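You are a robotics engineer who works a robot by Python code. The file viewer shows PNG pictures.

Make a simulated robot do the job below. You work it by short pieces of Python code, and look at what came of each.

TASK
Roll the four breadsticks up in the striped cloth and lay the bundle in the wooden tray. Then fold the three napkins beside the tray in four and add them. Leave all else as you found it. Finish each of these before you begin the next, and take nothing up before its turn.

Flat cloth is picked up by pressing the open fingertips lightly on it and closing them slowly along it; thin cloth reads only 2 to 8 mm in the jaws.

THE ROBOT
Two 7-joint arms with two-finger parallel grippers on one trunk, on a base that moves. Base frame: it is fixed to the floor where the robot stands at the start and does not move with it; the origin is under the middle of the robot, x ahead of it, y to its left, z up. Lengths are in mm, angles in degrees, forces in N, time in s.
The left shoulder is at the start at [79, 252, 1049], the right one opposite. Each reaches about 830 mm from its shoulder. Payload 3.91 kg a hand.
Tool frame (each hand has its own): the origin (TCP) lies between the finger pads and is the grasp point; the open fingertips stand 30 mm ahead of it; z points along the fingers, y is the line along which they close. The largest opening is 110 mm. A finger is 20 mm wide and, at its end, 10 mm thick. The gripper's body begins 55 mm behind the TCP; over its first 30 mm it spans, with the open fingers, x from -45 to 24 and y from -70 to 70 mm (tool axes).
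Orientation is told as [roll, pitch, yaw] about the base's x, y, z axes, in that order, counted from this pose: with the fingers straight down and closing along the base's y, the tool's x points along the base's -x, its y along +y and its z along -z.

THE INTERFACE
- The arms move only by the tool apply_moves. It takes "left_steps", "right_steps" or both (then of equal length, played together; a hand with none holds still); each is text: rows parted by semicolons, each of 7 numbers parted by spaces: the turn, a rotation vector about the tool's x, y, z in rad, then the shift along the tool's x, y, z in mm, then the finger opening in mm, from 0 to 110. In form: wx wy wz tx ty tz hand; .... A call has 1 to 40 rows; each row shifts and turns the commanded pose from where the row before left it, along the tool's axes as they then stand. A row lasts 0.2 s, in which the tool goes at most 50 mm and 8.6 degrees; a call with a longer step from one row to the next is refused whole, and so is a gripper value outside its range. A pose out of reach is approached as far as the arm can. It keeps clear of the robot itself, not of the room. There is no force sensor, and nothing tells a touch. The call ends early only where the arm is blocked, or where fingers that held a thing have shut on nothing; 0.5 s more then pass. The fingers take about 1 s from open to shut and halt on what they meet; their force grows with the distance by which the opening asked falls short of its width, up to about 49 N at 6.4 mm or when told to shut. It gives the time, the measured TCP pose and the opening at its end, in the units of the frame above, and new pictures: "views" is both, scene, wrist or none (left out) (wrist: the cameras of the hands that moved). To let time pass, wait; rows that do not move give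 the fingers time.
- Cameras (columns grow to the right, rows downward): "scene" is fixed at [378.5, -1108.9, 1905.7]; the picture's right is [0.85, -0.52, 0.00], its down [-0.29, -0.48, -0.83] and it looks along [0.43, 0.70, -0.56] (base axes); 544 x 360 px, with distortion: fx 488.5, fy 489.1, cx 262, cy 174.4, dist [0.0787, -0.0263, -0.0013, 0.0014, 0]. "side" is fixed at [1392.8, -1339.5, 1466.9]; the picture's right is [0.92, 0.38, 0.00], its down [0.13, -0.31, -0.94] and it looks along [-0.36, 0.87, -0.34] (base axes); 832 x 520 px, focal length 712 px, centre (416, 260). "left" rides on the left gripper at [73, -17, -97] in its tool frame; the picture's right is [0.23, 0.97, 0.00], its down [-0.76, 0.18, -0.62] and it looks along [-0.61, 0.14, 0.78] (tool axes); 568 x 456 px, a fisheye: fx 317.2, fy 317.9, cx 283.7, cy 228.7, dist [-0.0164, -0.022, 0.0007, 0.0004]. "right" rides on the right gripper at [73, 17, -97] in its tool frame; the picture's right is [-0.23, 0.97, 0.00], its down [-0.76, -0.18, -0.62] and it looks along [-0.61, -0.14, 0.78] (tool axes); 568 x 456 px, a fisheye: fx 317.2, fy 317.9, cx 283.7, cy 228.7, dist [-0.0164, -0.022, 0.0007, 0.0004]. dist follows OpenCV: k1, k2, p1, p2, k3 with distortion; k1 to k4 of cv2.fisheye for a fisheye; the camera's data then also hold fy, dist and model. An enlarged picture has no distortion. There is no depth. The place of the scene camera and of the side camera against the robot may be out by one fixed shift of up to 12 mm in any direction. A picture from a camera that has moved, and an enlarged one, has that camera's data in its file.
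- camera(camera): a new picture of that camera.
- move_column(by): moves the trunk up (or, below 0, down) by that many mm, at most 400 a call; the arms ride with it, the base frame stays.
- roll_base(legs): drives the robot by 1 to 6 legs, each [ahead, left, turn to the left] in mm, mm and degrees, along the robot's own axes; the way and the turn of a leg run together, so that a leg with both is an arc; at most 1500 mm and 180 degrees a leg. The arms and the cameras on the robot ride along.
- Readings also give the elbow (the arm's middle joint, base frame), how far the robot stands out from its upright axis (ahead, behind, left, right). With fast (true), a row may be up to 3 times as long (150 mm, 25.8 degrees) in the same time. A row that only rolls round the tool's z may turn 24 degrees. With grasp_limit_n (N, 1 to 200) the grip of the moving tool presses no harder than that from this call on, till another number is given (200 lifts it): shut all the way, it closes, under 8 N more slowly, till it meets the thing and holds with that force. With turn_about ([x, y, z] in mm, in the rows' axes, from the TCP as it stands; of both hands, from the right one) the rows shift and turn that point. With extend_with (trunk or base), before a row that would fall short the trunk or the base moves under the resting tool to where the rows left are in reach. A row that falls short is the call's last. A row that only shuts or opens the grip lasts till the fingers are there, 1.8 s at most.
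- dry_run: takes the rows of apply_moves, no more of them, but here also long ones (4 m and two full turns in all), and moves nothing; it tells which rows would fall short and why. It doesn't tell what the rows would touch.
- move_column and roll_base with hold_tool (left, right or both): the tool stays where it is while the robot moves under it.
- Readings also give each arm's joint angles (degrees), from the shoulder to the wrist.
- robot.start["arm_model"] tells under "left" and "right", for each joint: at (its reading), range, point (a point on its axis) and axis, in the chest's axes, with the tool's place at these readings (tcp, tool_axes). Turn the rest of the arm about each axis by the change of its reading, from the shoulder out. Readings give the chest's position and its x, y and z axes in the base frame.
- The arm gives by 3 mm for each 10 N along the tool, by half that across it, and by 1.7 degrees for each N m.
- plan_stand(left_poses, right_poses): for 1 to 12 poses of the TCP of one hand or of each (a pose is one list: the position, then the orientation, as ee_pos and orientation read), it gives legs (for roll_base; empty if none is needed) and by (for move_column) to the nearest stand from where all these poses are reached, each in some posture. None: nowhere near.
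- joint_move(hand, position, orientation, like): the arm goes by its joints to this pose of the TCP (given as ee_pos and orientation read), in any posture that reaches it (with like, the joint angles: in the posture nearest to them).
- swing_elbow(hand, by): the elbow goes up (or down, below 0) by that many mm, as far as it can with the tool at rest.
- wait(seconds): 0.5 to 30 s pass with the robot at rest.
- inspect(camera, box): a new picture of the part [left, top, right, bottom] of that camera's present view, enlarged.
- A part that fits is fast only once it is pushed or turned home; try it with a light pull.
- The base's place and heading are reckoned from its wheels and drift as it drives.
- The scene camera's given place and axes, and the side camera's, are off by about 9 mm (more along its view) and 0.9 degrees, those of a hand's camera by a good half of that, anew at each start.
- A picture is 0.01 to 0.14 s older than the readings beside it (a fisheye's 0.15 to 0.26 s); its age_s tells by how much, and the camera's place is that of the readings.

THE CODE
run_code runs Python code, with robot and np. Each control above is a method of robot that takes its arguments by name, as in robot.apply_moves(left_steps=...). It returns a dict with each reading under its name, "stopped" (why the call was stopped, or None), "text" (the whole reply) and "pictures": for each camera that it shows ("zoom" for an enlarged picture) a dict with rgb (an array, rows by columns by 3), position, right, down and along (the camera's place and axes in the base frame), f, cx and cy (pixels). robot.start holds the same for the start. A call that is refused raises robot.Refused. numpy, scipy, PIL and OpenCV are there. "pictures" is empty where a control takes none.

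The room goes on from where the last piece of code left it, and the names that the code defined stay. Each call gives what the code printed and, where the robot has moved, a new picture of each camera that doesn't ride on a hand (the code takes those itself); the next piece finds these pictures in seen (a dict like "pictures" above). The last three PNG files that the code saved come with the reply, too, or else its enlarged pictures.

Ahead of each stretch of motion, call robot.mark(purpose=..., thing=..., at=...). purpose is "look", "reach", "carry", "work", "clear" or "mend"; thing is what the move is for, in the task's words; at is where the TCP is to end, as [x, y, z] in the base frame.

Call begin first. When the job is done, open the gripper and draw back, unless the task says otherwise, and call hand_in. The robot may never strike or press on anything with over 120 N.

Request:
begin()

```text
The code runs in /workdir/runs/start0.
time: 0.0
left_ee_pos: [604.0, 112.1, 933.2]
left_orientation: [-0.4, -0.2, 0.0]
left_gripper_width: 110.0
left_joint angles: [111.2, 14.8, -55.4, 74.1, 68.5, -115.5, 50.7]
left_elbow: [403.9, 313.2, 998.0]
right_ee_pos: [450.6, -313.4, 923.1]
right_orientation: [0.0, 0.0, -0.2]
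right_gripper_width: 110.0
right_joint angles: [130.5, 64.9, -87.2, 117.9, -82.7, 97.0, -126.2]
right_elbow: [246.3, -541.0, 1072.0]
trunk travel left (down, up): [-311.0, 204.0]
robot x, y, heading: [-2.5, -2.5, 0.0]
stands out: [660.0, 310.0, 400.0, 610.0]
chest position: [62.4, 0.1, 1059.5]
chest axes: [[0.8383, 0.0, -0.5453], [0.0, 1.0, 0.0], [0.5453, 0.0, 0.8383]]
at 0 s; pictures: scene, side
```

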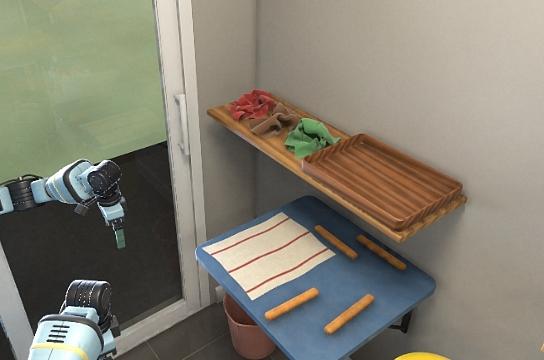

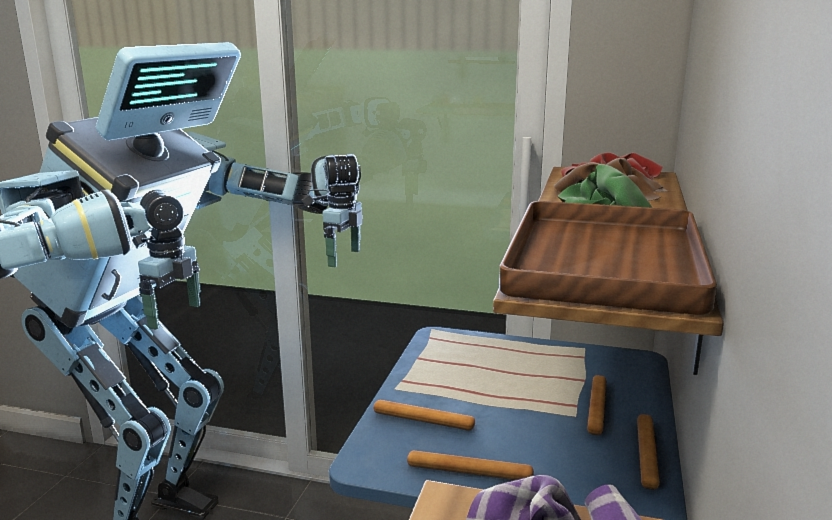

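```python
import numpy as np, cv2
from PIL import Image
print(robot.start.keys())
for k,v in robot.start['pictures'].items():
    print(k,{a:b for a,b in v.items() if a!='rgb'})
print(robot.start['arm_model'])
def save(p,name):
    Image.fromarray(p['rgb'] if isinstance(p,dict) else p).save(name)
Z={}
def zoom(cam,box,name):
    r=robot.inspect(camera=cam,box=box)
    p=r['pictures']['zoom']; Z[name]=p; save(p,name+'.png')
    print(name,p['rgb'].shape,{a:b for a,b in p.items() if a!='rgb'})
    return p
zoom('scene',[185,180,455,360],'sc_table')
zoom('scene',[195,70,480,260],'sc_shelf')
zoom('side',[320,290,720,520],'sd_table')
```

```text
dict_keys(['stopped', 'text', 'time', 'left_ee_pos', 'left_orientation', 'left_gripper_width', 'left_joint angles', 'left_elbow', 'right_ee_pos', 'right_orientation', 'right_gripper_width', 'right_joint angles', 'right_elbow', 'trunk travel left (down, up)', 'robot x, y, heading', 'stands out', 'chest position', 'chest axes', 'pictures', 'arm_model'])
scene {'position': array([  378.5, -1108.9,  1905.7]), 'right': array([ 0.8521, -0.5234,  0.    ]), 'down': array([-0.2946, -0.4796, -0.8266]), 'along': array([ 0.4326,  0.7043, -0.5628]), 'f': 488.5, 'cx': 262.0, 'cy': 174.4, 'fy': 489.1, 'dist': array([ 0.0787, -0.0263, -0.0013,  0.0014,  0.    ]), 'model': 'radial', 'age_s': 0.086}
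right {'position': array([ 377.2, -296.5, 1020.3]), 'right': array([2.308e-01, 9.730e-01, 3.000e-04]), 'down': array([ 0.7603, -0.1806,  0.6239]), 'along': array([ 0.6071, -0.1438, -0.7815]), 'f': 317.2, 'cx': 283.7, 'cy': 228.7, 'fy': 317.9, 'dist': array([-0.0164, -0.022 ,  0.0007,  0.0004]), 'model': 'fisheye', 'age_s': 0.187}
left {'position': array([ 531.8,   96.1, 1030.6]), 'right': array([-0.2267,  0.9739, -0.0088]), 'down': array([0.7583, 0.1822, 0.626 ]), 'along': array([ 0.6113,  0.1352, -0.7798]), 'f': 317.2, 'cx': 283.7, 'cy': 228.7, 'fy': 317.9, 'dist': array([-0.0164, -0.022 ,  0.0007,  0.0004]), 'model': 'fisheye', 'age_s': 0.177}
side {'position': array([ 1392.8, -1339.5,  1466.9]), 'right': array([0.9238, 0.383 , 0.    ]), 'down': array([ 0.1299, -0.3133, -0.9407]), 'along': array([-0.3603,  0.869 , -0.3391]), 'f': 711.7, 'cx': 416.0, 'cy': 260.0, 'age_s': 0.066}
{'left': {'at': [111.22, 14.8, -55.39, 74.05, 68.47, -115.52, 50.65], 'range': [[-66.0, 170.0], [-23.0, 147.0], [-147.0, 147.0], [2.0, 144.0], [-164.0, 164.0], [-115.0, 115.0], [-172.0, 172.0]], 'point': [[20.0, 182.0, 0.0], [20.0, 252.0, 0.0], [110.0, 277.5, 34.9], [319.7, 313.1, 134.6], [369.2, 258.8, 206.4], [419.0, 113.6, 348.1], [449.2, 113.2, 302.1]], 'axis': [[0.0, -1.0, 0.0], [-0.3619, 0.0, 0.9322], [-0.9013, -0.2555, -0.3499], [0.4331, -0.5491, -0.7147], [-0.2384, 0.6949, -0.6784], [-0.6496, -0.6334, -0.4205], [-0.5487, 0.0078, 0.836]], 'slides': [False, False, False, False, False, False, False], 'tcp': [523.2, 112.1, 189.3], 'tool_axes': [[-0.836, 0.0008, -0.5487], [0.0049, 1.0, -0.0061], [0.5487, -0.0078, -0.836]]}, 'right': {'at': [130.52, 64.86, -87.2, 117.88, -82.66, 96.97, -126.22], 'range': [[-66.0, 170.0], [-23.0, 147.0], [-147.0, 147.0], [2.0, 144.0], [-164.0, 164.0], [-115.0,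 115.0], [-172.0, 172.0]], 'point': [[20.0, -182.0, 0.0], [20.0, -252.0, 0.0], [52.2, -342.4, 27.6], [147.1, -540.5, 110.6], [207.0, -480.1, 168.3], [296.5, -313.3, 256.7], [326.5, -313.3, 210.5]], 'axis': [[0.0, -1.0, 0.0], [0.6497, 0.0, -0.7602], [0.323, -0.9053, 0.276], [-0.6826, -0.0208, 0.7305], [0.4285, 0.7984, 0.4231], [-0.6744, 0.5942, -0.4384], [0.545, -0.0001, -0.8385]], 'slides': [False, False, False, False, False, False, False], 'tcp': [400.1, -313.3, 97.3], 'tool_axes': [[-0.8385, 0.0041, -0.545], [0.0035, 1.0, 0.0022], [0.545, -0.0001, -0.8385]]}}
sc_table (358, 544, 3) {'position': array([  378.5, -1108.9,  1905.7]), 'right': array([ 0.8521, -0.5234,  0.    ]), 'down': array([-0.2946, -0.4796, -0.8266]), 'along': array([ 0.4326,  0.7043, -0.5628]), 'f': 984.2, 'cx': 157.5, 'cy': -11.4, 'age_s': 0.086}
sc_shelf (358, 544, 3) {'position': array([  378.5, -1108.9,  1905.7]), 'right': array([ 0.8521, -0.5234,  0.    ]), 'down': array([-0.2946, -0.4796, -0.8266]), 'along': array([ 0.4326,  0.7043, -0.5628]), 'f': 926.6, 'cx': 131.9, 'cy': 196.5, 'age_s': 0.086}
sd_table (520, 832, 3) {'position': array([ 1392.8, -1339.5,  1466.9]), 'right': array([0.9238, 0.383 , 0.    ]), 'down': array([ 0.1299, -0.3133, -0.9407]), 'along': array([-0.3603,  0.869 , -0.3391]), 'f': 1480.3, 'cx': 199.7, 'cy': -20.8, 'age_s': 0.066}
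at 0 s; pictures: sc_table.png, sc_shelf.png, sd_table.png
```

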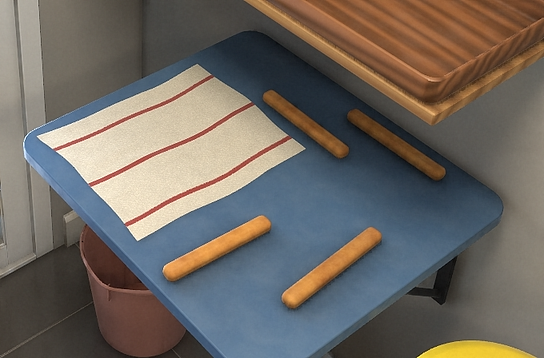

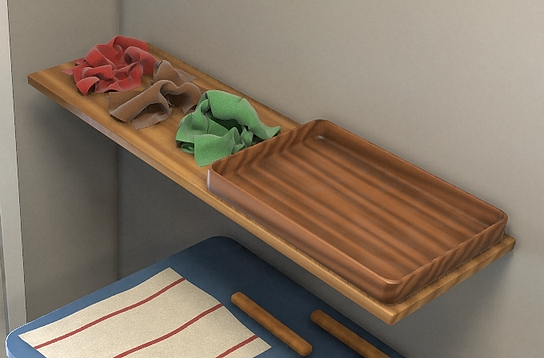

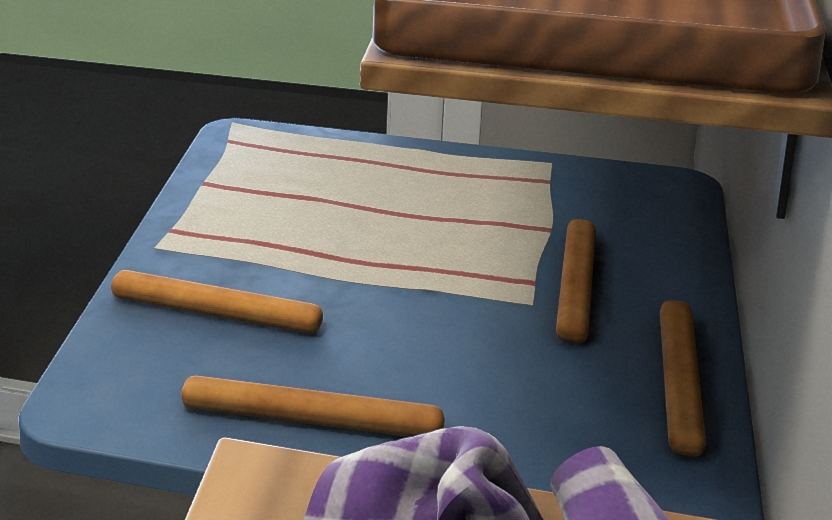

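```python
save(robot.start['pictures']['left'],'l0.png'); save(robot.start['pictures']['right'],'r0.png')
zoom('side',[480,130,740,340],'sd_shelf')
```

```text
sd_shelf (520, 832, 3) {'position': array([ 1392.8, -1339.5,  1466.9]), 'right': array([0.9238, 0.383 , 0.    ]), 'down': array([ 0.1299, -0.3133, -0.9407]), 'along': array([-0.3603,  0.869 , -0.3391]), 'f': 1762.2, 'cx': -64.4, 'cy': 321.9, 'age_s': 0.066}
at 0 s; pictures: l0.png, r0.png, sd_shelf.png
```

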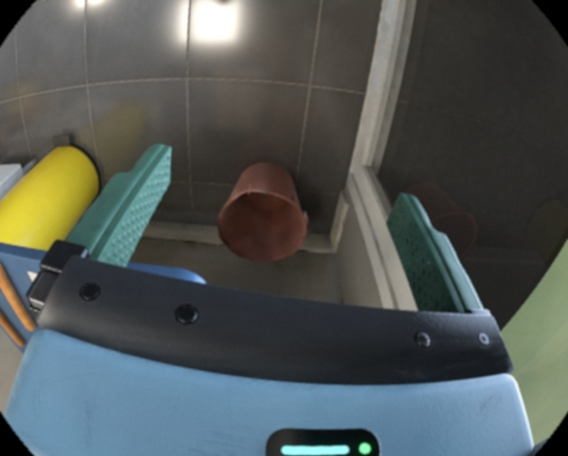

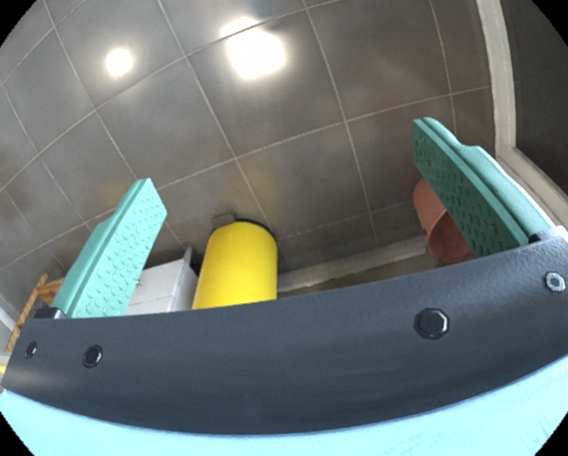

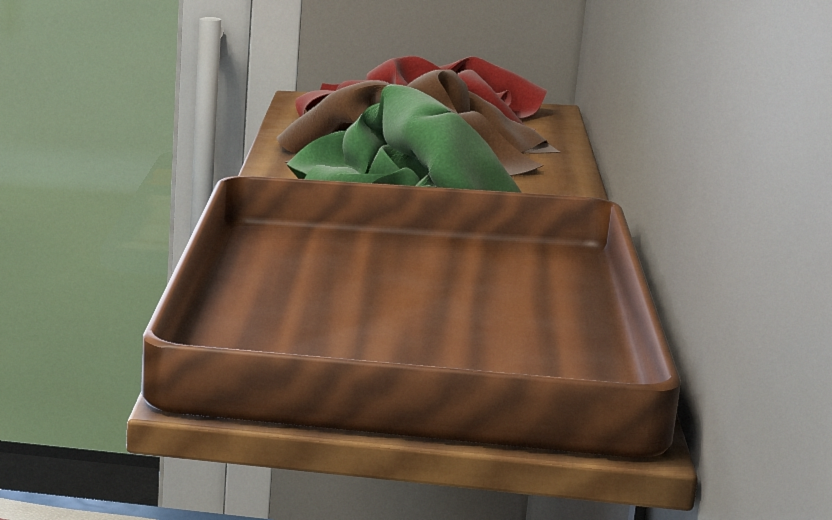

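```python
from scipy.spatial.transform import Rotation as Rot
np.set_printoptions(precision=1,suppress=True,linewidth=160)
def ray(p,uv):
    u,v=uv; f=p['f']; fy=p.get('fy',f)
    K=np.array([[f,0,p['cx']],[0,fy,p['cy']],[0,0,1.]])
    pt=np.array([[[u,v]]],float)
    m=p.get('model')
    if m=='fisheye':
        xd=(u-p['cx'])/f; yd=(v-p['cy'])/fy; rd=np.hypot(xd,yd); k=p['dist']; th=rd
        for _ in range(20):
            g=th*(1+k[0]*th**2+k[1]*th**4+k[2]*th**6+k[3]*th**8)-rd
            dg=1+3*k[0]*th**2+5*k[1]*th**4+7*k[2]*th**6+9*k[3]*th**8
            th-=g/dg
        s=np.sin(th)/max(rd,1e-9)
        d=p['right']*xd*s+p['down']*yd*s+p['along']*np.cos(th)
    else:
        if m=='radial': x,y=cv2.undistortPoints(pt,K,np.array(p['dist']))[0,0]
        else: x,y=(u-p['cx'])/f,(v-p['cy'])/fy
        d=p['right']*x+p['down']*y+p['along']
    return np.array(p['position'],float),d/np.linalg.norm(d)
def proj(p,X):
    X=np.atleast_2d(np.array(X,float))-p['position']
    c=np.stack([X@p['right'],X@p['down'],X@p['along']],1)
    f=p['f']; fy=p.get('fy',f); m=p.get('model')
    if m=='fisheye':
        r=np.hypot(c[:,0],c[:,1]); th=np.arctan2(r,c[:,2]); k=p['dist']
        td=th*(1+k[0]*th**2+k[1]*th**4+k[2]*th**6+k[3]*th**8)
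        x=c[:,0]/np.maximum(r,1e-9)*td; y=c[:,1]/np.maximum(r,1e-9)*td
    else:
        x=c[:,0]/c[:,2]; y=c[:,1]/c[:,2]
        if m=='radial':
            k1,k2,p1,p2,k3=p['dist']; r2=x*x+y*y; s=1+k1*r2+k2*r2**2+k3*r2**3
            x,y=x*s+2*p1*x*y+p2*(r2+2*x*x), y*s+p1*(r2+2*y*y)+2*p2*x*y
    return np.stack([x*f+p['cx'],y*fy+p['cy']],1)
def tri(*obs):
    A=np.zeros((3,3));b=np.zeros(3);R=[]
    for p,uv in obs:
        o,d=ray(p,uv); M=np.eye(3)-np.outer(d,d); A+=M;b+=M@o;R.append((o,M))
    X=np.linalg.solve(A,b)
    return X, [round(float(np.linalg.norm(M@(X-o))),1) for o,M in R]
def onz(p,uv,z):
    o,d=ray(p,uv); return o+d*(z-o[2])/d[2]
a,b=Z['sc_table'],Z['sd_table']
for n,u,v in [('cloth near-left',(37,137),(232,123)),('cloth far-left',(197,64),(552,163)),('cloth far-right',(305,149),(534,305)),('cloth near-right',(137,240),(155,248)),
 ('s1 a',(168,272),(118,283)),('s1 b',(267,223),(318,319)),('s2 a',(288,300),(187,392)),('s2 b',(376,235),(438,420)),('s3 a',(268,96),(581,226)),('s3 b',(343,152),(572,332)),('s4 a',(353,116),(676,308)),('s4 b',(440,173),(688,445))]:
    print(n,*tri((a,u),(b,v)))
a,b=Z['sc_shelf'],Z['sd_shelf']
for n,u,v in [('shelf nl',(28,75),(276,91)),('shelf nr',(393,312),(128,420)),('shelf fr',(516,238),(695,480)),('tray nl',(209,168),(222,179)),('tray fl',(320,120),(618,203)),('tray fr',(507,215),(676,385)),('tray nr',(394,284),(148,342))]:
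    print(n,*tri((a,u),(b,v)))
```

```text
cloth near-left [853.2  54.7 757.5] [0.8, 0.8]
cloth far-left [1198.2   83.   757.7] [5.2, 5.2]
cloth far-right [1230.4 -197.8  755.8] [7.5, 7.5]
cloth near-right [ 884.4 -226.2  755.8] [1.9, 1.9]
s1 a [ 886.8 -310.4  766.8] [1.1, 1.1]
s1 b [1068.6 -305.7  767.4] [5.9, 5.9]
s2 a [1006.  -438.   766.7] [3.2, 3.2]
s2 b [1195.7 -409.1  769.2] [8.7, 8.7]
s3 a [1249.1  -68.6  770.4] [7.8, 7.8]
s3 b [1270.2 -246.6  768.2] [7.1, 7.1]
s4 a [1345.1 -185.6  770.7] [10.4, 10.4]
s4 b [1373.2 -365.1  768. ] [8.0, 8.0]
shelf nl [1048.7  365.1 1093.8] [0.9, 0.9]
shelf nr [1154.6 -502.  1096.9] [3.1, 3.1]
shelf fr [1432.5 -473.  1095.5] [6.8, 6.8]
tray nl [1115.  -138.7 1135.6] [1.5, 1.5]
tray fl [1376.  -100.6 1131.3] [7.3, 7.3]
tray fr [1417.  -458.9 1136.4] [8.7, 8.7]
tray nr [1159.6 -490.5 1136.5] [4.8, 4.8]
at 0 s; pictures: none, as the robot has not moved
```

```python
zoom('side',[400,430,545,520],'sd_st2')
zoom('scene',[222,80,350,165],'sc_nap')
zoom('side',[0,0,440,520],'sd_robot')
```

```text
sd_st2 (520, 832, 3) {'position': array([ 1392.8, -1339.5,  1466.9]), 'right': array([0.9, 0.4, 0. ]), 'down': array([ 0.1, -0.3, -0.9]), 'along': array([-0.4,  0.9, -0.3]), 'f': 4083.5, 'cx': 91.8, 'cy': -971.9, 'age_s': 0.066}
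sc_nap (358, 544, 3) {'position': array([  378.5, -1108.9,  1905.7]), 'right': array([ 0.9, -0.5,  0. ]), 'down': array([-0.3, -0.5, -0.8]), 'along': array([ 0.4,  0.7, -0.6]), 'f': 2069.1, 'cx': 170.7, 'cy': 397.8, 'age_s': 0.086}
sd_robot (520, 832, 3) {'position': array([ 1392.8, -1339.5,  1466.9]), 'right': array([0.9, 0.4, 0. ]), 'down': array([ 0.1, -0.3, -0.9]), 'along': array([-0.4,  0.9, -0.3]), 'f': 711.7, 'cx': 416.0, 'cy': 260.0, 'age_s': 0.066}
at 0 s; pictures: sd_st2.png, sc_nap.png, sd_robot.png
```

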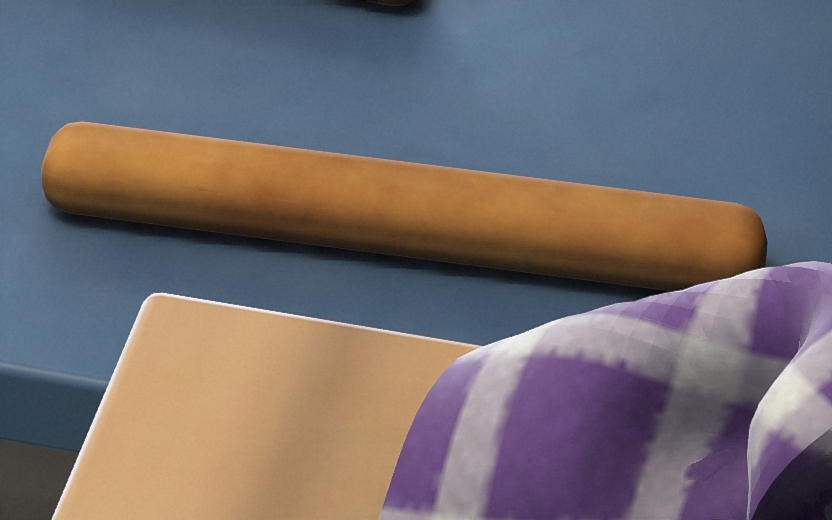

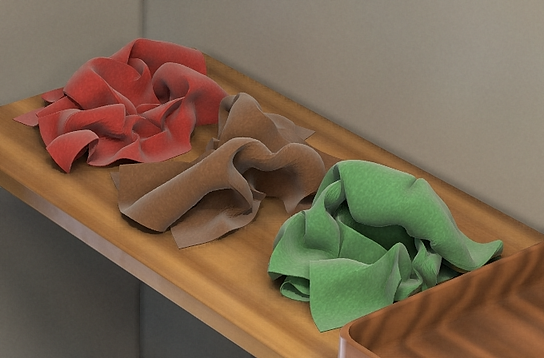

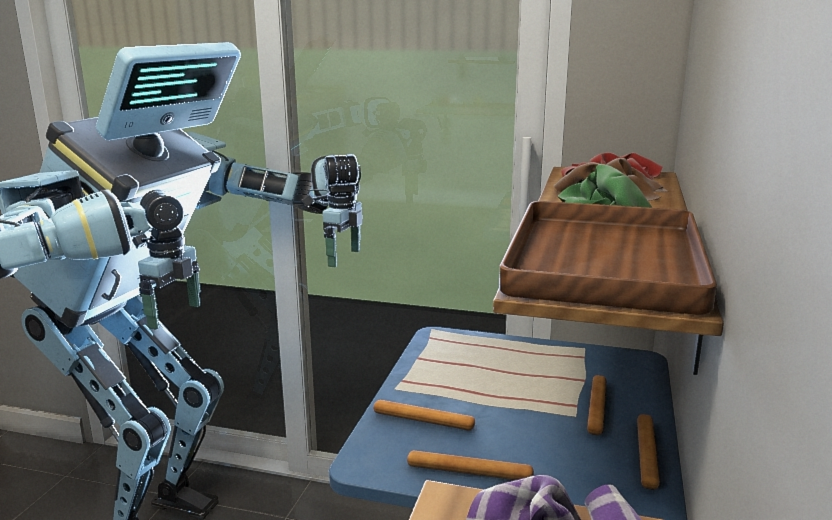

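```python
R0=np.diag([-1.,1,-1])
def Rof(rpy): return Rot.from_euler('xyz',rpy,degrees=True).as_matrix()@R0
def rpyof(R): return Rot.from_matrix(R@R0.T).as_euler('xyz',degrees=True)
S=robot.start
def pose(h,st=None):
    st=st or S
    return np.array(st[h+'_ee_pos'],float),Rof(st[h+'_orientation'])
def fingerpts(h,st=None):
    st=st or S
    p,R=pose(h,st); w=st[h+'_gripper_width']/2
    return np.array([p+R@np.array([x,s*(w+y),30]) for s in(-1,1) for x,y in[(-10,0),(10,0),(10,10),(-10,10)]])
def mark_pts(p,X,name,col=(255,0,0),r=2):
    im=p['rgb'].copy()
    for u,v in proj(p,X):
        if abs(u)<5000 and abs(v)<5000: cv2.circle(im,(int(round(u)),int(round(v))),r,col,-1)
    save(im,name); return im
for cam,box,n,h in [('side',[295,195,395,275],'c1','left'),('side',[125,255,225,335],'c2','right'),('scene',[85,195,160,255],'c3','left')]:
    p=robot.inspect(camera=cam,box=box)['pictures']['zoom']; Z[n]=p
    mark_pts(p,fingerpts(h),n+'.png'); print(n,proj(p,fingerpts(h)))
```

```text
c1 [[370.9 398.4]
 [322.5 391.6]
 [309.1 399.9]
 [357.7 406.8]
 [507.6 312.1]
 [461.3 306. ]
 [473.2 298.7]
 [519.3 304.7]]
c2 [[335.2 417.6]
 [282.1 406.8]
 [258.3 419.7]
 [311.6 430.7]
 [575.9 284.3]
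 [525.  274.9]
 [545.5 263.7]
 [596.2 273. ]]
c3 [[296.4 270.7]
 [258.  284.8]
 [264.3 296.2]
 [302.9 282. ]
 [228.8 153.5]
 [191.9 166.3]
 [186.2 156.1]
 [223.  143.5]]
at 0 s; pictures: c1.png, c2.png, c3.png
```

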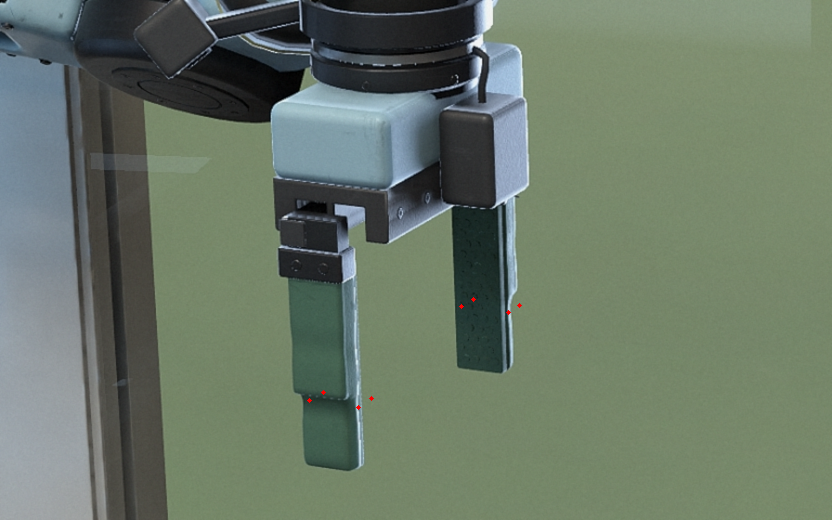

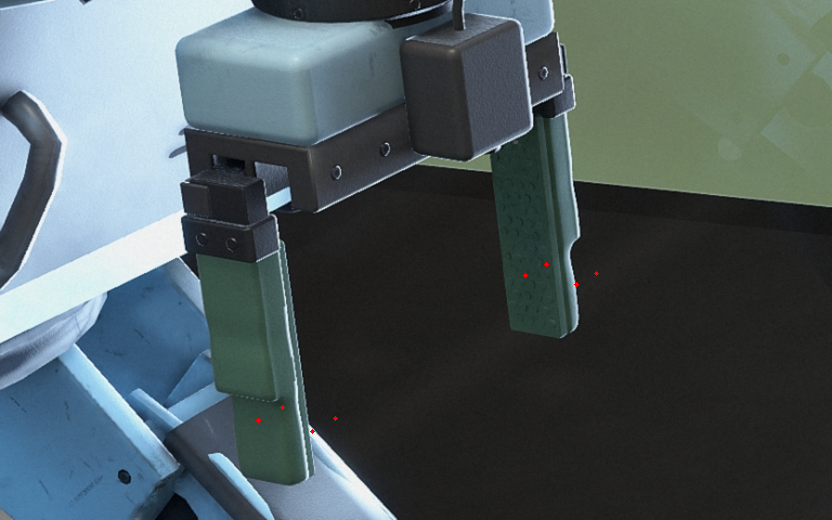

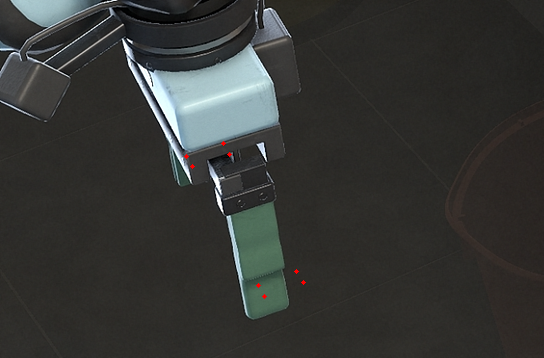

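```python
def zz(cam,box,name):
    p=robot.inspect(camera=cam,box=box)['pictures']['zoom']; Z[name]=p; return p
def grid(im,step=50):
    im=im.copy(); h,w=im.shape[:2]
    for x in range(0,w,step):
        cv2.line(im,(x,0),(x,6),(255,255,0),1); cv2.putText(im,str(x),(x+1,16),0,0.33,(255,255,0),1)
    for y in range(0,h,step):
        cv2.line(im,(0,y),(6,y),(255,255,0),1); cv2.putText(im,str(y),(8,y+4),0,0.33,(255,255,0),1)
    return im
p=zz('scene',[195,205,345,305],'sc_cloth'); save(grid(p['rgb']),'a.png')
p=zz('side',[385,310,595,430],'sd_cloth'); save(grid(p['rgb']),'b.png')
```

```text
at 0 s; pictures: a.png, b.png
```

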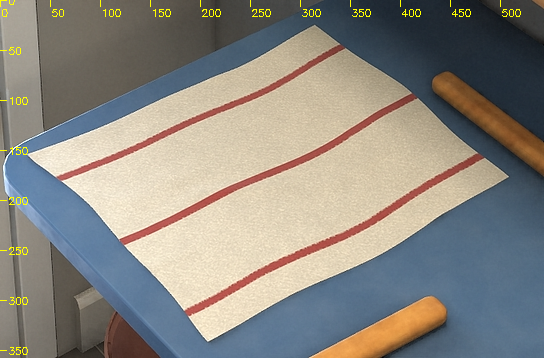

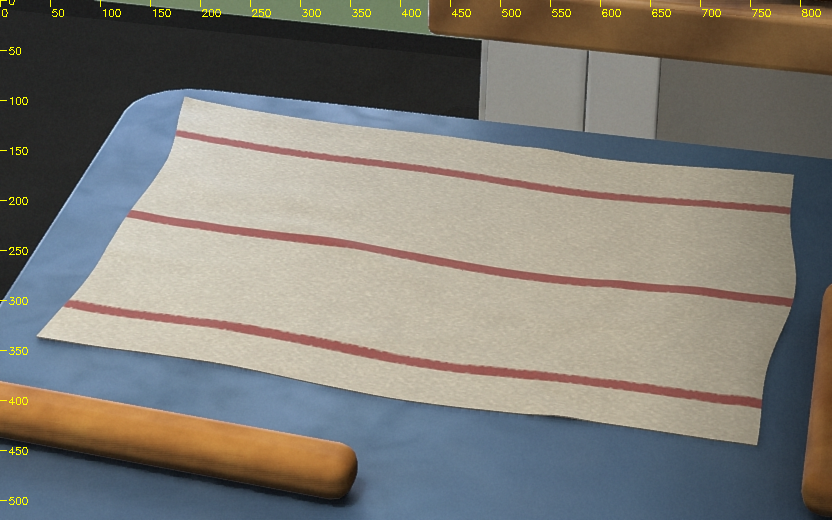

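```python
from scipy.optimize import least_squares
CAL={'scene':np.zeros(6),'side':np.zeros(6)}
def camof(p):
    return 'scene' if abs(p['position'][2]-1905.7)<1 else 'side'
def cor(p,c=None):
    if c is None: c=CAL[camof(p)]
    q=dict(p); R=Rot.from_rotvec(np.radians(c[3:])).as_matrix()
    q['position']=p['position']+c[:3]
    for k in('right','down','along'): q[k]=R@p[k]
    return q
KN=[] # (pic, uv, X, sigma_mm)
fl=fingerpts('left'); fr=fingerpts('right')
KN+=[(Z['c1'],(305,465),fl[2]),(Z['c1'],(352,472),fl[3]),(Z['c1'],(457,368),fl[5]),(Z['c1'],(503,374),fl[4]),
     (Z['c2'],(243,478),fr[2]),(Z['c2'],(297,488),fr[3]),(Z['c2'],(510,329),fr[5]),(Z['c2'],(562,339),fr[4]),
     (Z['c3'],(249,323),fl[2]),(Z['c3'],(289,308),fl[3]),(Z['c3'],(177,188),fl[5])]
A,B=Z['sc_cloth'],Z['sd_cloth']
PAIR=[('t',(A,(28,154)),(B,(184,97))),('t',(A,(314,25)),(B,(794,175))),('t',(A,(508,177)),(B,(757,445))),('t',(A,(208,342)),(B,(37,336))),
 ('t',(A,(57,179)),(B,(177,133))),('t',(A,(121,242)),(B,(129,213))),('t',(A,(187,314)),(B,(67,303))),('t',(A,(344,47)),(B,(790,210))),('t',(A,(416,96)),(B,(793,302))),('t',(A,(484,156)),(B,(761,403))),
 ('s',(Z['sc_shelf'],(28,75)),(Z['sd_shelf'],(276,91))),('s',(Z['sc_shelf'],(393,312)),(Z['sd_shelf'],(128,420))),('s',(Z['sc_shelf'],(516,238)),(Z['sd_shelf'],(695,480)))]
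def res(x):
    c={'scene':x[:6],'side':x[6:12]}; sh=x[12:15]; zt,zs=x[15:17]
    r=[]
    for k in c: r+=list((c[k][:3]-sh)/6)+list(c[k][3:]/0.6)
    r+=list(sh/7)
    for p,uv,X in KN:
        o,d=ray(cor(p,c[camof(p)]),uv); r+=list(np.cross(X-o,d)/5)
    for t,(p,u),(q,v) in PAIR:
        z=zt if t=='t' else zs
        a=onz(cor(p,c[camof(p)]),u,z); b=onz(cor(q,c[camof(q)]),v,z)
        r+=list((a-b)[:2]/(2.5 if t=='t' else 6))
    return np.array(r)
x0=np.zeros(17); x0[15:]=770,1100
sol=least_squares(res,x0); x=sol.x
print(np.round(x,2).tolist(),sol.cost); 
cov=np.linalg.inv(sol.jac.T@sol.jac); print(np.sqrt(np.diag(cov)))
CAL['scene']=x[:6];CAL['side']=x[6:12]; ZT,ZS=x[15:17]
for t,(p,u),(q,v) in PAIR: print(t,*tri((cor(p),u),(cor(q),v)))
def ortho(p,z,xr,yr,s=1.0,ticks=True):
    # up = +x, right = -y
    xs=np.arange(xr[1],xr[0],-1/s); ys=np.arange(yr[1],yr[0],-1/s)
    X,Y=np.meshgrid(xs,ys,indexing='ij')
    uv=proj(p,np.stack([X.ravel(),Y.ravel(),np.full(X.size,z)],1)).astype(np.float32)
    im=cv2.remap(p['rgb'],uv[:,0].reshape(X.shape),uv[:,1].reshape(X.shape),cv2.INTER_CUBIC)
    if ticks:
        ov=im.copy()
        for x in range(int(np.ceil(xr[0]/50))*50,int(xr[1]),50):
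            r=int(round((xr[1]-x)*s)); cv2.line(ov,(0,r),(im.shape[1],r),(255,255,0),1); cv2.putText(im,str(x),(1,r-2),0,0.36,(255,255,0),1); cv2.putText(ov,str(x),(1,r-2),0,0.36,(255,255,0),1)
        for y in range(int(np.ceil(yr[0]/50))*50,int(yr[1]),50):
            c=int(round((yr[1]-y)*s)); cv2.line(ov,(c,0),(c,im.shape[0]),(255,255,0),1); cv2.putText(im,str(y),(c+2,10),0,0.36,(255,255,0),1); cv2.putText(ov,str(y),(c+2,10),0,0.36,(255,255,0),1)
        im=cv2.addWeighted(im,0.75,ov,0.25,0)
    return im
save(ortho(cor(Z['sc_table']),ZT,(750,1480),(-620,200),1.1),'a.png')
save(ortho(cor(Z['sc_shelf']),ZS,(980,1480),(-560,460),1.1),'b.png')
```

```text
[1.84, 0.76, -3.24, 0.25, -1.03, 0.45, 2.3, 1.59, 1.35, 0.44, 0.54, -0.14, 1.51, 0.86, -0.69, 782.18, 1110.21] 8.984901002770847
[6.4 7.3 6.1 0.2 0.2 0.3 7.3 6.5 5.1 0.1 0.2 0.3 5.6 5.9 4.9 3.2 3.2]
t [859.3  46.9 784.9] [0.8, 0.8]
t [1201.3   82.2  780.8] [0.0, 0.0]
t [1232.9 -200.   780.4] [0.4, 0.4]
t [ 890.9 -233.7  782.3] [0.1, 0.1]
t [869.9   7.5 780.8] [0.2, 0.2]
t [882.6 -94.8 781.6] [0.2, 0.2]
t [ 891.3 -197.8  782. ] [0.1, 0.1]
t [1206.9   34.9  782.6] [0.4, 0.4]
t [1225.5  -64.2  782.3] [0.4, 0.4]
t [1228.7 -168.6  783.7] [0.4, 0.4]
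s [1051.7  370.5 1111.5] [0.8, 0.8]
s [1158.6 -498.1 1112.2] [1.8, 1.8]
s [1437.2 -465.  1109.6] [1.3, 1.3]
at 0 s; pictures: a.png, b.png
```

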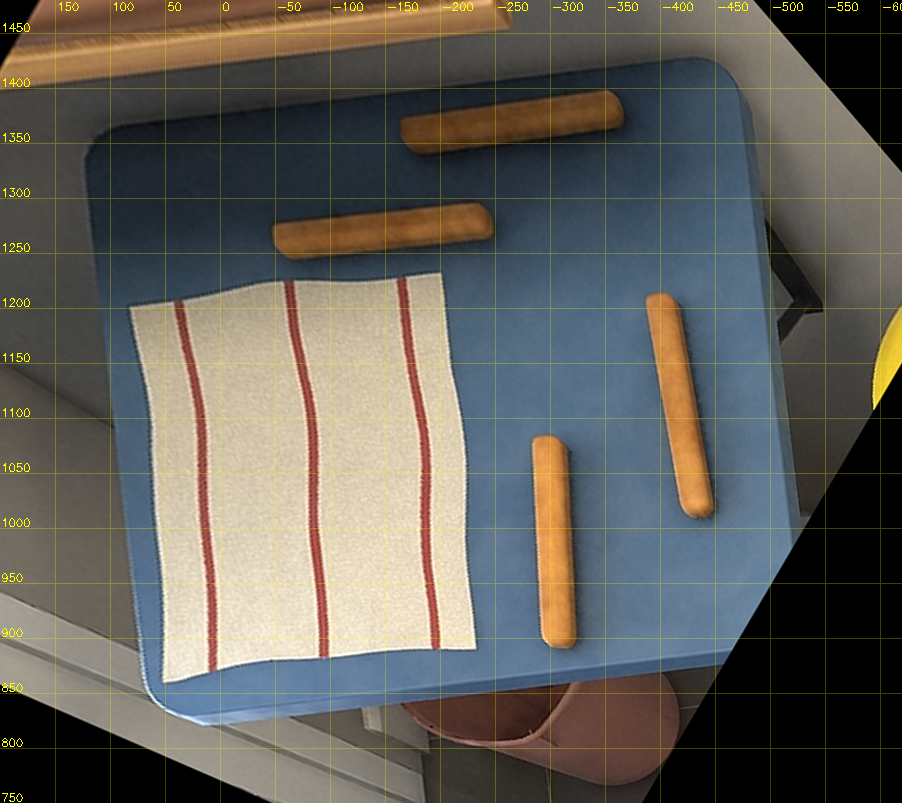

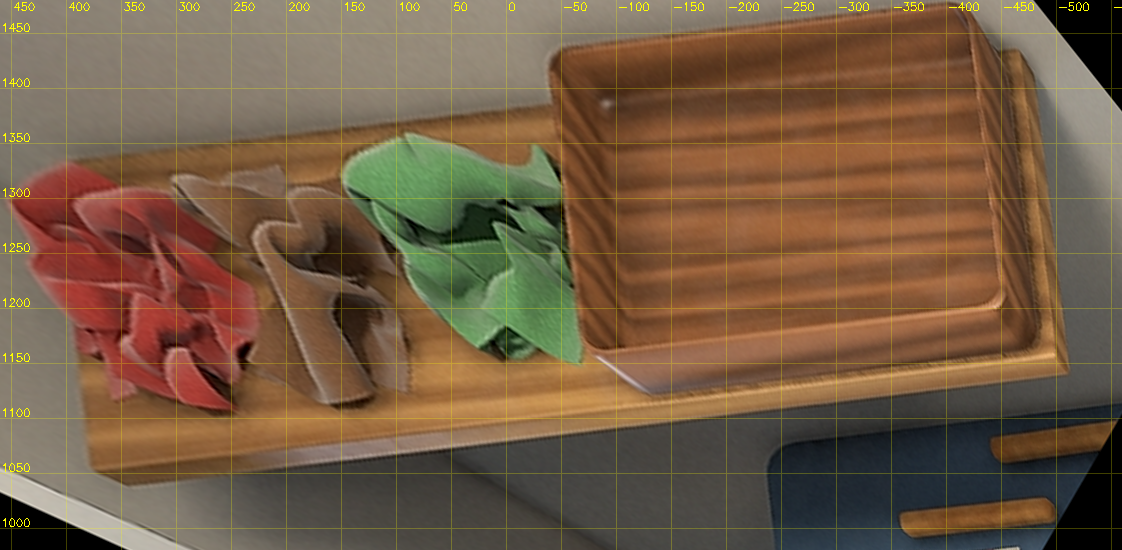

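```python
TH=np.radians(7.0); RW=Rot.from_euler('z',TH).as_matrix()
def W(X): return np.array(X,float)@RW      # base -> room (u,v,z)
def Bs(U): return np.array(U,float)@RW.T   # room -> base
sc=cor(S['pictures']['scene']); sd=cor(S['pictures']['side'])
a,b=cor(Z['sc_table']),cor(Z['sd_table'])
for n,u,v in [('s1 a',(168,272),(118,283)),('s1 b',(267,223),(318,319)),('s2 a',(288,300),(187,392)),('s2 b',(376,235),(438,420)),('s3 a',(268,96),(581,226)),('s3 b',(343,152),(572,332)),('s4 a',(353,116),(676,308)),('s4 b',(440,173),(688,445))]:
    print(n,W(tri((a,u),(b,v))[0]),W(onz(a,u,794)),W(onz(b,v,794)))
for t,(p,u),(q,v) in PAIR: print(t,W(tri((cor(p),u),(cor(q),v))[0]))
a,b=cor(Z['sc_shelf']),cor(Z['sd_shelf'])
for n,u,v in [('tray nl',(209,168),(222,179)),('tray fl',(320,120),(618,203)),('tray fr',(507,215),(676,385)),('tray nr',(394,284),(148,342)),('shelf under',(392,325),(128,453))]:
    print(n,W(tri((a,u),(b,v))[0]))
def ony(p,uv,y):
    o,d=ray(p,uv); return o+d*(y-o[1])/d[1]
print('wrist top',ony(sd,(340,155),112),'r knee',ony(sd,(172,440),-130),'l knee',ony(sd,(224,395),130),'head',ony(sd,(240,45),130),ony(sd,(213,118),130),'belly',ony(sd,(205,200),100))
print('foot',onz(sd,(218,500),20),'door base',W(onz(sd,(300,478),0)),W(onz(sd,(80,440),0)),W(onz(sc,(200,305),0)),W(onz(sc,(130,350),0)))
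print('bin',W(onz(sc,(255,352),0)))
l=S['pictures']['left'];r=S['pictures']['right']
print('bin',W(onz(l,(268,165),0)),'cyl',W(onz(r,(240,220),0)),W(onz(l,(68,147),0)),'cab',W(onz(r,(188,258),0)),'door',W(onz(l,(380,20),0)),W(onz(l,(358,165),0)))
print('table edge',[W(onz(cor(Z['sd_table']),q,781)) for q in [(190,135),(110,265),(30,400),(400,135),(650,165),(722,200),(745,380),(130,455)]])
r_=robot.dry_run(right_steps='0 0 0.1 30 0 0 110; 0 0.1 0 0 20 10 110'); print(r_)
```

```text
s1 a [ 848.4 -421.6  792.4] [ 848.9 -421.1  794. ] [ 849.1 -426.8  794. ]
s1 b [1027.6 -436.6  791.7] [1025.1 -439.   794. ] [1028.6 -438.7  794. ]
s2 a [ 950.4 -560.4  791.6] [ 950.1 -560.3  794. ] [ 951.  -565.7  794. ]
s2 b [1140.6 -552.7  792.9] [1137.6 -555.   794. ] [1141.5 -551.5  794. ]
s3 a [1234.4 -220.9  793.3] [1231.9 -223.1  794. ] [1235.1 -219.3  794. ]
s3 b [1233.6 -399.9  791.2] [1231.2 -401.6  794. ] [1233.5 -404.5  794. ]
s4 a [1315.3 -347.2  793. ] [1311.3 -350.3  794. ] [1316.7 -344.7  794. ]
s4 b [1321.  -528.6  790.8] [1318.9 -529.6  794. ] [1320.  -534.6  794. ]
t [858.6 -58.2 784.9]
t [1202.4  -64.8  780.8]
t [1199.3 -348.8  780.4]
t [ 855.8 -340.5  782.3]
t [864.4 -98.5 780.8]
t [ 864.5 -201.6  781.6]
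t [ 860.5 -305.   782. ]
t [1202.2 -112.4  782.6]
t [1208.6 -213.1  782.3]
t [1199.  -317.1  783.7]
s [1089.   239.6 1111.5]
s [1089.3 -635.6 1112.2]
s [1369.8 -636.7 1109.6]
tray nl [1093.8 -269.4 1151.2]
tray fl [1359.4 -258.2 1146.1]
tray fr [1356.5 -620.3 1149.9]
tray nr [1095.7 -624.2 1151.1]
shelf under [1089.5 -638.  1093. ]
wrist top [ 605.2  112.  1155.7] r knee [ 217.2 -130.   439.7] l knee [182.3 130.  423.5] head [ 339.4  130.  1397. ] [ 240.2  130.  1221.1] belly [ 213.1  100.  1014.9]
foot [ 98.8 149.5  20. ] door base [307.5 331.6   0. ] [-562.8  331.8    0. ] [1059.4  357.1    0. ] [672.8 329.    0. ]
bin [1111.9  -26.5    0. ]
bin [1074.8   21.2    0. ] cyl [ 998.2 -773.7    0. ] [1031.2 -832.1    0. ] cab [ 1110.3 -1097.6     0. ] door [498.2 320.    0. ] [1033.3  349.8    0. ]
table edge [array([820.5, -94.4, 781. ]), array([ 825. , -378.3,  781. ]), array([ 830.6, -589.3,  781. ]), array([1040.4,  -36.8,  781. ]), array([1300.1,  -43.5,  781. ]), array([1367.5, -105.4,  781. ]), array([1368.2, -418.7,  781. ]), array([ 926.7, -633.6,  781. ])]
{'stopped': None, 'text': 'every row is in reach', 'every row is in reach': '', 'pictures': {}}
at 0 s; pictures: scene, side
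```

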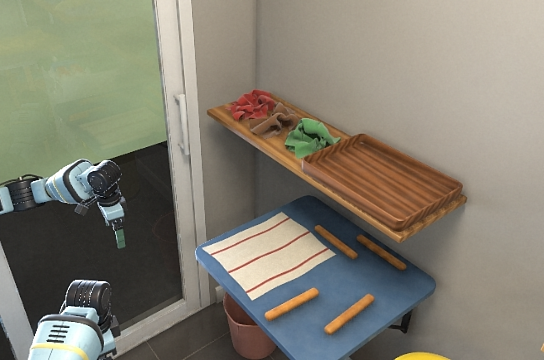

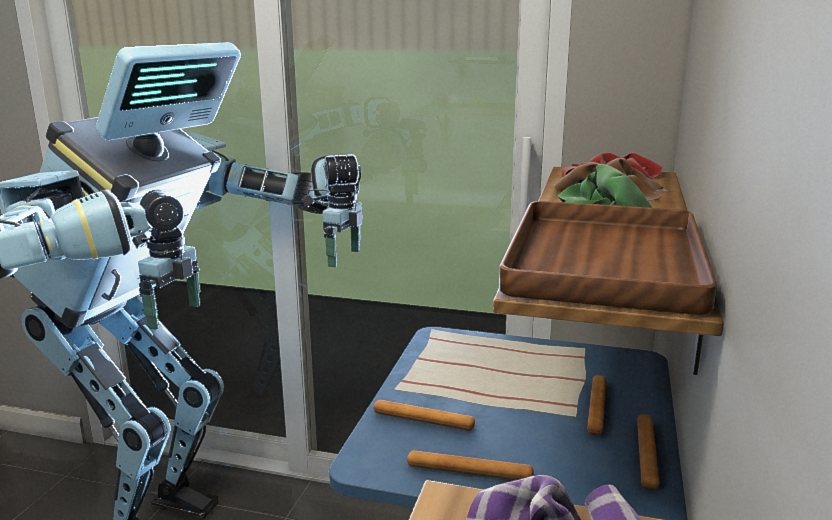

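```python
AM=S['arm_model']
def fk(h,q,full=False):
    m=AM[h]; R=np.eye(3); t=np.zeros(3); P=[];Ax=[]
    for i in range(7):
        a=np.array(m['axis'][i]); a=a/np.linalg.norm(a); p=np.array(m['point'][i])
        P.append(R@p+t); Ax.append(R@a)
        Ri=Rot.from_rotvec(a*np.radians(q[i]-m['at'][i])).as_matrix()
        t=R@(p-Ri@p)+t; R=R@Ri
    T=R@np.array(m['tcp'])+t; RT=R@np.array(m['tool_axes']).T
    return (T,RT,np.array(P),np.array(Ax)) if full else (T,RT)
def chest(st): return np.array(st['chest position'],float),np.array(st['chest axes'],float).T
def ik(h,p,R,ch,q0,elb=None,it=80):
    c,C=ch; pt=C.T@(p-c); Rt=C.T@R; q=np.array(q0,float); rg=np.array(AM[h]['range'])
    def f(q):
        T,RT,P,Ax=fk(h,q,True)
        r=list(T-pt)+list(Rot.from_matrix(RT@Rt.T).as_rotvec()*300)+list((q-q0)*0.01)
        if elb is not None: r.append(((C@P[3]+c)[2]-elb)*0.03)
        return np.array(r)
    s=least_squares(f,np.clip(q,rg[:,0]+.01,rg[:,1]-.01),bounds=(rg[:,0],rg[:,1]),max_nfev=it)
    T,RT,P,Ax=fk(h,s.x,True)
    return s.x,np.linalg.norm(s.fun[:6]),P@C.T+c
def Rw(yaw=0,fwd=0,left=0):
    # hand in the room frame: yaw about its own axis, then fingers tilted to point ahead (fwd) and to the left (left); gives base-frame matrix
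    return RW@Rot.from_euler('x',left,degrees=True).as_matrix()@Rot.from_euler('y',-fwd,degrees=True).as_matrix()@Rot.from_euler('z',yaw,degrees=True).as_matrix()@R0
def chest_at(u,v,st=S):
    c,C=chest(st); return Bs([u,v,0])+RW@c, RW@C
ch=chest_at(580,-290)
qR=[100,30,-60,90,70,-90,40]
for n,h,P_,R_ in [('s1','right',(938,-429,815),Rw(0)),('s2','right',(1045,-556,815),Rw(0)),('s3','right',(1234,-310,815),Rw(90)),('s4','right',(1309,-438,818),Rw(90,20)),('put','right',(950,-203,815),Rw(90)),
   ('Ar','right',(880,-290,811),Rw(90)),('Br','right',(1180,-290,811),Rw(90)),('s3','left',(1234,-310,815),Rw(-90)),('put','left',(950,-203,815),Rw(-90)),('Al','left',(880,-110,811),Rw(-90)),('Bl','left',(1180,-110,811),Rw(-90))]:
    q0=np.array([100,30,-60,90,90,-90,0.])
    q,e,P=ik(h,Bs(P_),R_,ch,q0,elb=980)
    print(n,h,q,round(e,1),W(P[3]),W(P[5]))
rp=[list(Bs(p))+list(rpyof(R)) for p,R in [((938,-429,815),Rw(0)),((1045,-556,815),Rw(0)),((1309,-438,818),Rw(90,20)),((950,-203,815),Rw(90)),((880,-290,811),Rw(90)),((1180,-290,811),Rw(90))]]
lp=[list(Bs(p))+list(rpyof(R)) for p,R in [((1234,-310,815),Rw(-90)),((880,-110,811),Rw(-90)),((1180,-110,811),Rw(-90))]]
print(robot.plan_stand(left_poses=[[float(a) for a in x] for x in lp],right_poses=[[float(a) for a in x] for x in rp])['text'])
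```

```text
s1 right [107.4  40.7 -83.  134.5  79.3 -95.9  92.5] 0.0 [ 921.9 -736.2  979. ] [ 938.  -429.  1005.1]
s2 right [101.3  55.7 -71.2 116.5  79.4 -95.8  58.2] 0.0 [ 858.7 -800.8  979.3] [1045.  -556.  1005.1]
s3 right [109.3  -4.8 -62.8  40.4  59.4 -96.8 -50. ] 0.0 [ 982.4 -487.5  983.7] [1234.  -310.  1005.1]
s4 right [109.5  14.8 -70.9  54.6  58.2 -78.8 -52.5] 0.0 [ 981.3 -599.4  981.3] [1244.  -438.   996.6]
put right [110.8  -0.6 -86.7 102.3  78.7 -95.9  11.9] 0.0 [ 984.4 -508.7  979.6] [ 950.  -203.  1005.1]
Ar right [111.   11.7 -90.1 127.4  79.1 -95.1  25.2] 0.0 [ 983.8 -579.9  979.4] [ 880.  -290.  1001.1]
Br right [110.    2.8 -75.5  61.6  71.9 -95.6 -33.7] 0.0 [ 986.  -529.2  980.4] [1180.  -290.  1001.1]
s3 left [109.8 -16.3 -48.6  25.5  43.7 -95.7 -55.6] 0.1 [ 968.5 -153.   996.1] [1234.  -310.  1004.9]
put left [109.3  30.4 -84.7 127.6  79.5 -95.8   6.1] 0.0 [953.5 104.5 979.4] [ 950.1 -203.  1004.9]
Al left [105.   48.6 -83.7 144.   78.7 -95.6   4.3] 16.0 [890.8 192.  976.7] [ 897.8 -115.8  998.2]
Bl left [108.6  29.5 -75.1  80.3  76.3 -95.2 -41.4] 0.0 [955.5 100.5 979.9] [1180.1 -110.1 1000.9]
legs: [[750.0, -375.0, 0.0], [0.0, 0.0, 30.0]]
by: 100.0
at 0 s; pictures: scene, side
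```

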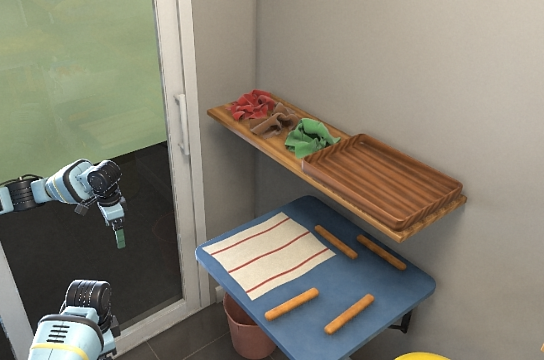

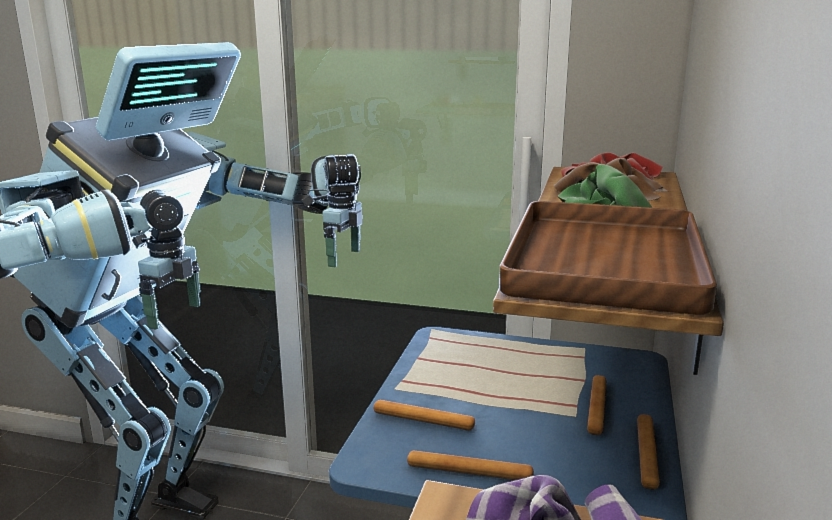

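```python
p=zz('scene',[140,60,260,170],'sc_door'); save(grid(p['rgb']),'a.png')
p=zz('side',[470,110,630,260],'sd_door'); save(grid(p['rgb']),'b.png')
for st in [(555,-250),(555,-300),(540,-330),(530,-290)]:
    ch=chest_at(*st); print(st)
    for n,h,P_,R_ in [('s4','right',(1309,-438,818),Rw(90,20)),('s3','right',(1234,-310,815),Rw(90)),('Ar','right',(880,-290,811),Rw(90)),('Al','left',(880,-110,811),Rw(-90)),('Bl','left',(1180,-110,811),Rw(-90))]:
        q,e,P=ik(h,Bs(P_),R_,ch,np.array([100,30,-60,90,90,-90,0.]),elb=930)
        print('  ',n,h,q,round(e,1),W(P[3]),W(P[5]))
```

```text
(555, -250)
   s4 right [100.5   5.9 -33.7  44.4  27.9 -85.4 -71.8] 0.0 [ 951.  -519.8  944.1] [1244.  -438.   996.6]
   s3 right [ 104.1  -11.4  -25.6   32.6   21.  -101.9  -66.2] 0.1 [ 949.1 -423.6  969.2] [1233.9 -310.  1005.1]
   Ar right [ 100.6   19.5  -80.   129.5   74.7 -104.8   16.1] 0.0 [ 935.2 -585.3  930. ] [ 880.  -290.  1001.1]
   Al left [  95.9   39.2  -73.7  140.4   75.2 -104.7    6.2] 0.0 [883.6 190.3 930.1] [ 880.1 -110.  1000.9]
   Bl left [  99.3   16.2  -55.2   69.8   58.  -105.7  -48.1] 0.0 [940.   71.5 933. ] [1180.1 -110.1 1000.9]
(555, -300)
   s4 right [101.5  -1.2 -30.2  39.6  21.5 -84.6 -70.3] 0.0 [ 952.9 -530.1  950.8] [1244.  -438.   996.6]
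   s3 right [117.4 -16.7 -74.9  11.2  72.5 -87.4 -62.5] 4.6 [ 943.8 -428.4 1025.7] [1229.  -312.1 1005.3]
   Ar right [ 101.4   10.5  -81.2  122.3   74.  -104.9   18. ] 0.0 [ 945.  -583.3  930.1] [ 880.  -290.  1001.1]
   Al left [  90.3   49.6  -66.8  143.6   75.2 -104.7   -2.2] 0.0 [839.6 187.7 930.3] [ 880.1 -110.  1000.9]
   Bl left [  98.5   22.5  -54.2   72.6   59.6 -105.6  -51.4] 0.0 [929.6  56.9 932.8] [1180.1 -110.1 1000.9]
(540, -330)
   s4 right [112.2  -8.6 -36.4  15.4  27.9 -72.8 -71.7] 0.9 [ 944.2 -514.6 1010.8] [1243.  -438.2  996.6]
   s3 right [118.1 -18.7 -81.5  10.8  79.  -84.6 -60.6] 26.1 [ 924.1 -447.2 1026.6] [1205.8 -322.5 1006.3]
   Ar right [ 101.4    5.8  -80.7  115.2   73.  -105.    15.4] 0.0 [ 931.6 -586.   930.2] [ 880.  -290.  1001.1]
   Al left [  85.6   54.8  -60.3  141.8   75.3 -104.6  -10.4] 0.0 [797.5 178.9 930.7] [ 880.1 -110.1 1000.9]
   Bl left [  98.3   22.9  -50.9   68.2   57.  -105.7  -57.4] 0.0 [913.7  30.3 933.5] [1180.1 -110.1 1000.9]
(530, -290)
   s4 right [115.7  -4.2 -62.5  12.   55.8 -68.8 -74.2] 2.3 [ 938.2 -491.1 1019.9] [1241.4 -438.4  996.5]
   s3 right [118.2 -15.2 -81.9  10.8  79.7 -85.  -64.1] 21.3 [ 921.7 -426.  1026.5] [1210.5 -318.7 1006.1]
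   Ar right [ 101.1   13.   -79.4  120.    73.7 -104.9   12.8] 0.0 [ 918.1 -588.   930.1] [ 880.  -290.  1001.1]
   Al left [  91.9   46.8  -67.2  138.4   75.2 -104.7   -4.5] 0.0 [827.5 185.8 930.3] [ 880.1 -110.  1000.9]
   Bl left [  99.2   16.3  -49.7   62.9   53.2 -105.8  -57. ] 0.0 [915.   33.4 934.4] [1180.1 -110.1 1000.9]
at 0 s; pictures: a.png, b.png
```

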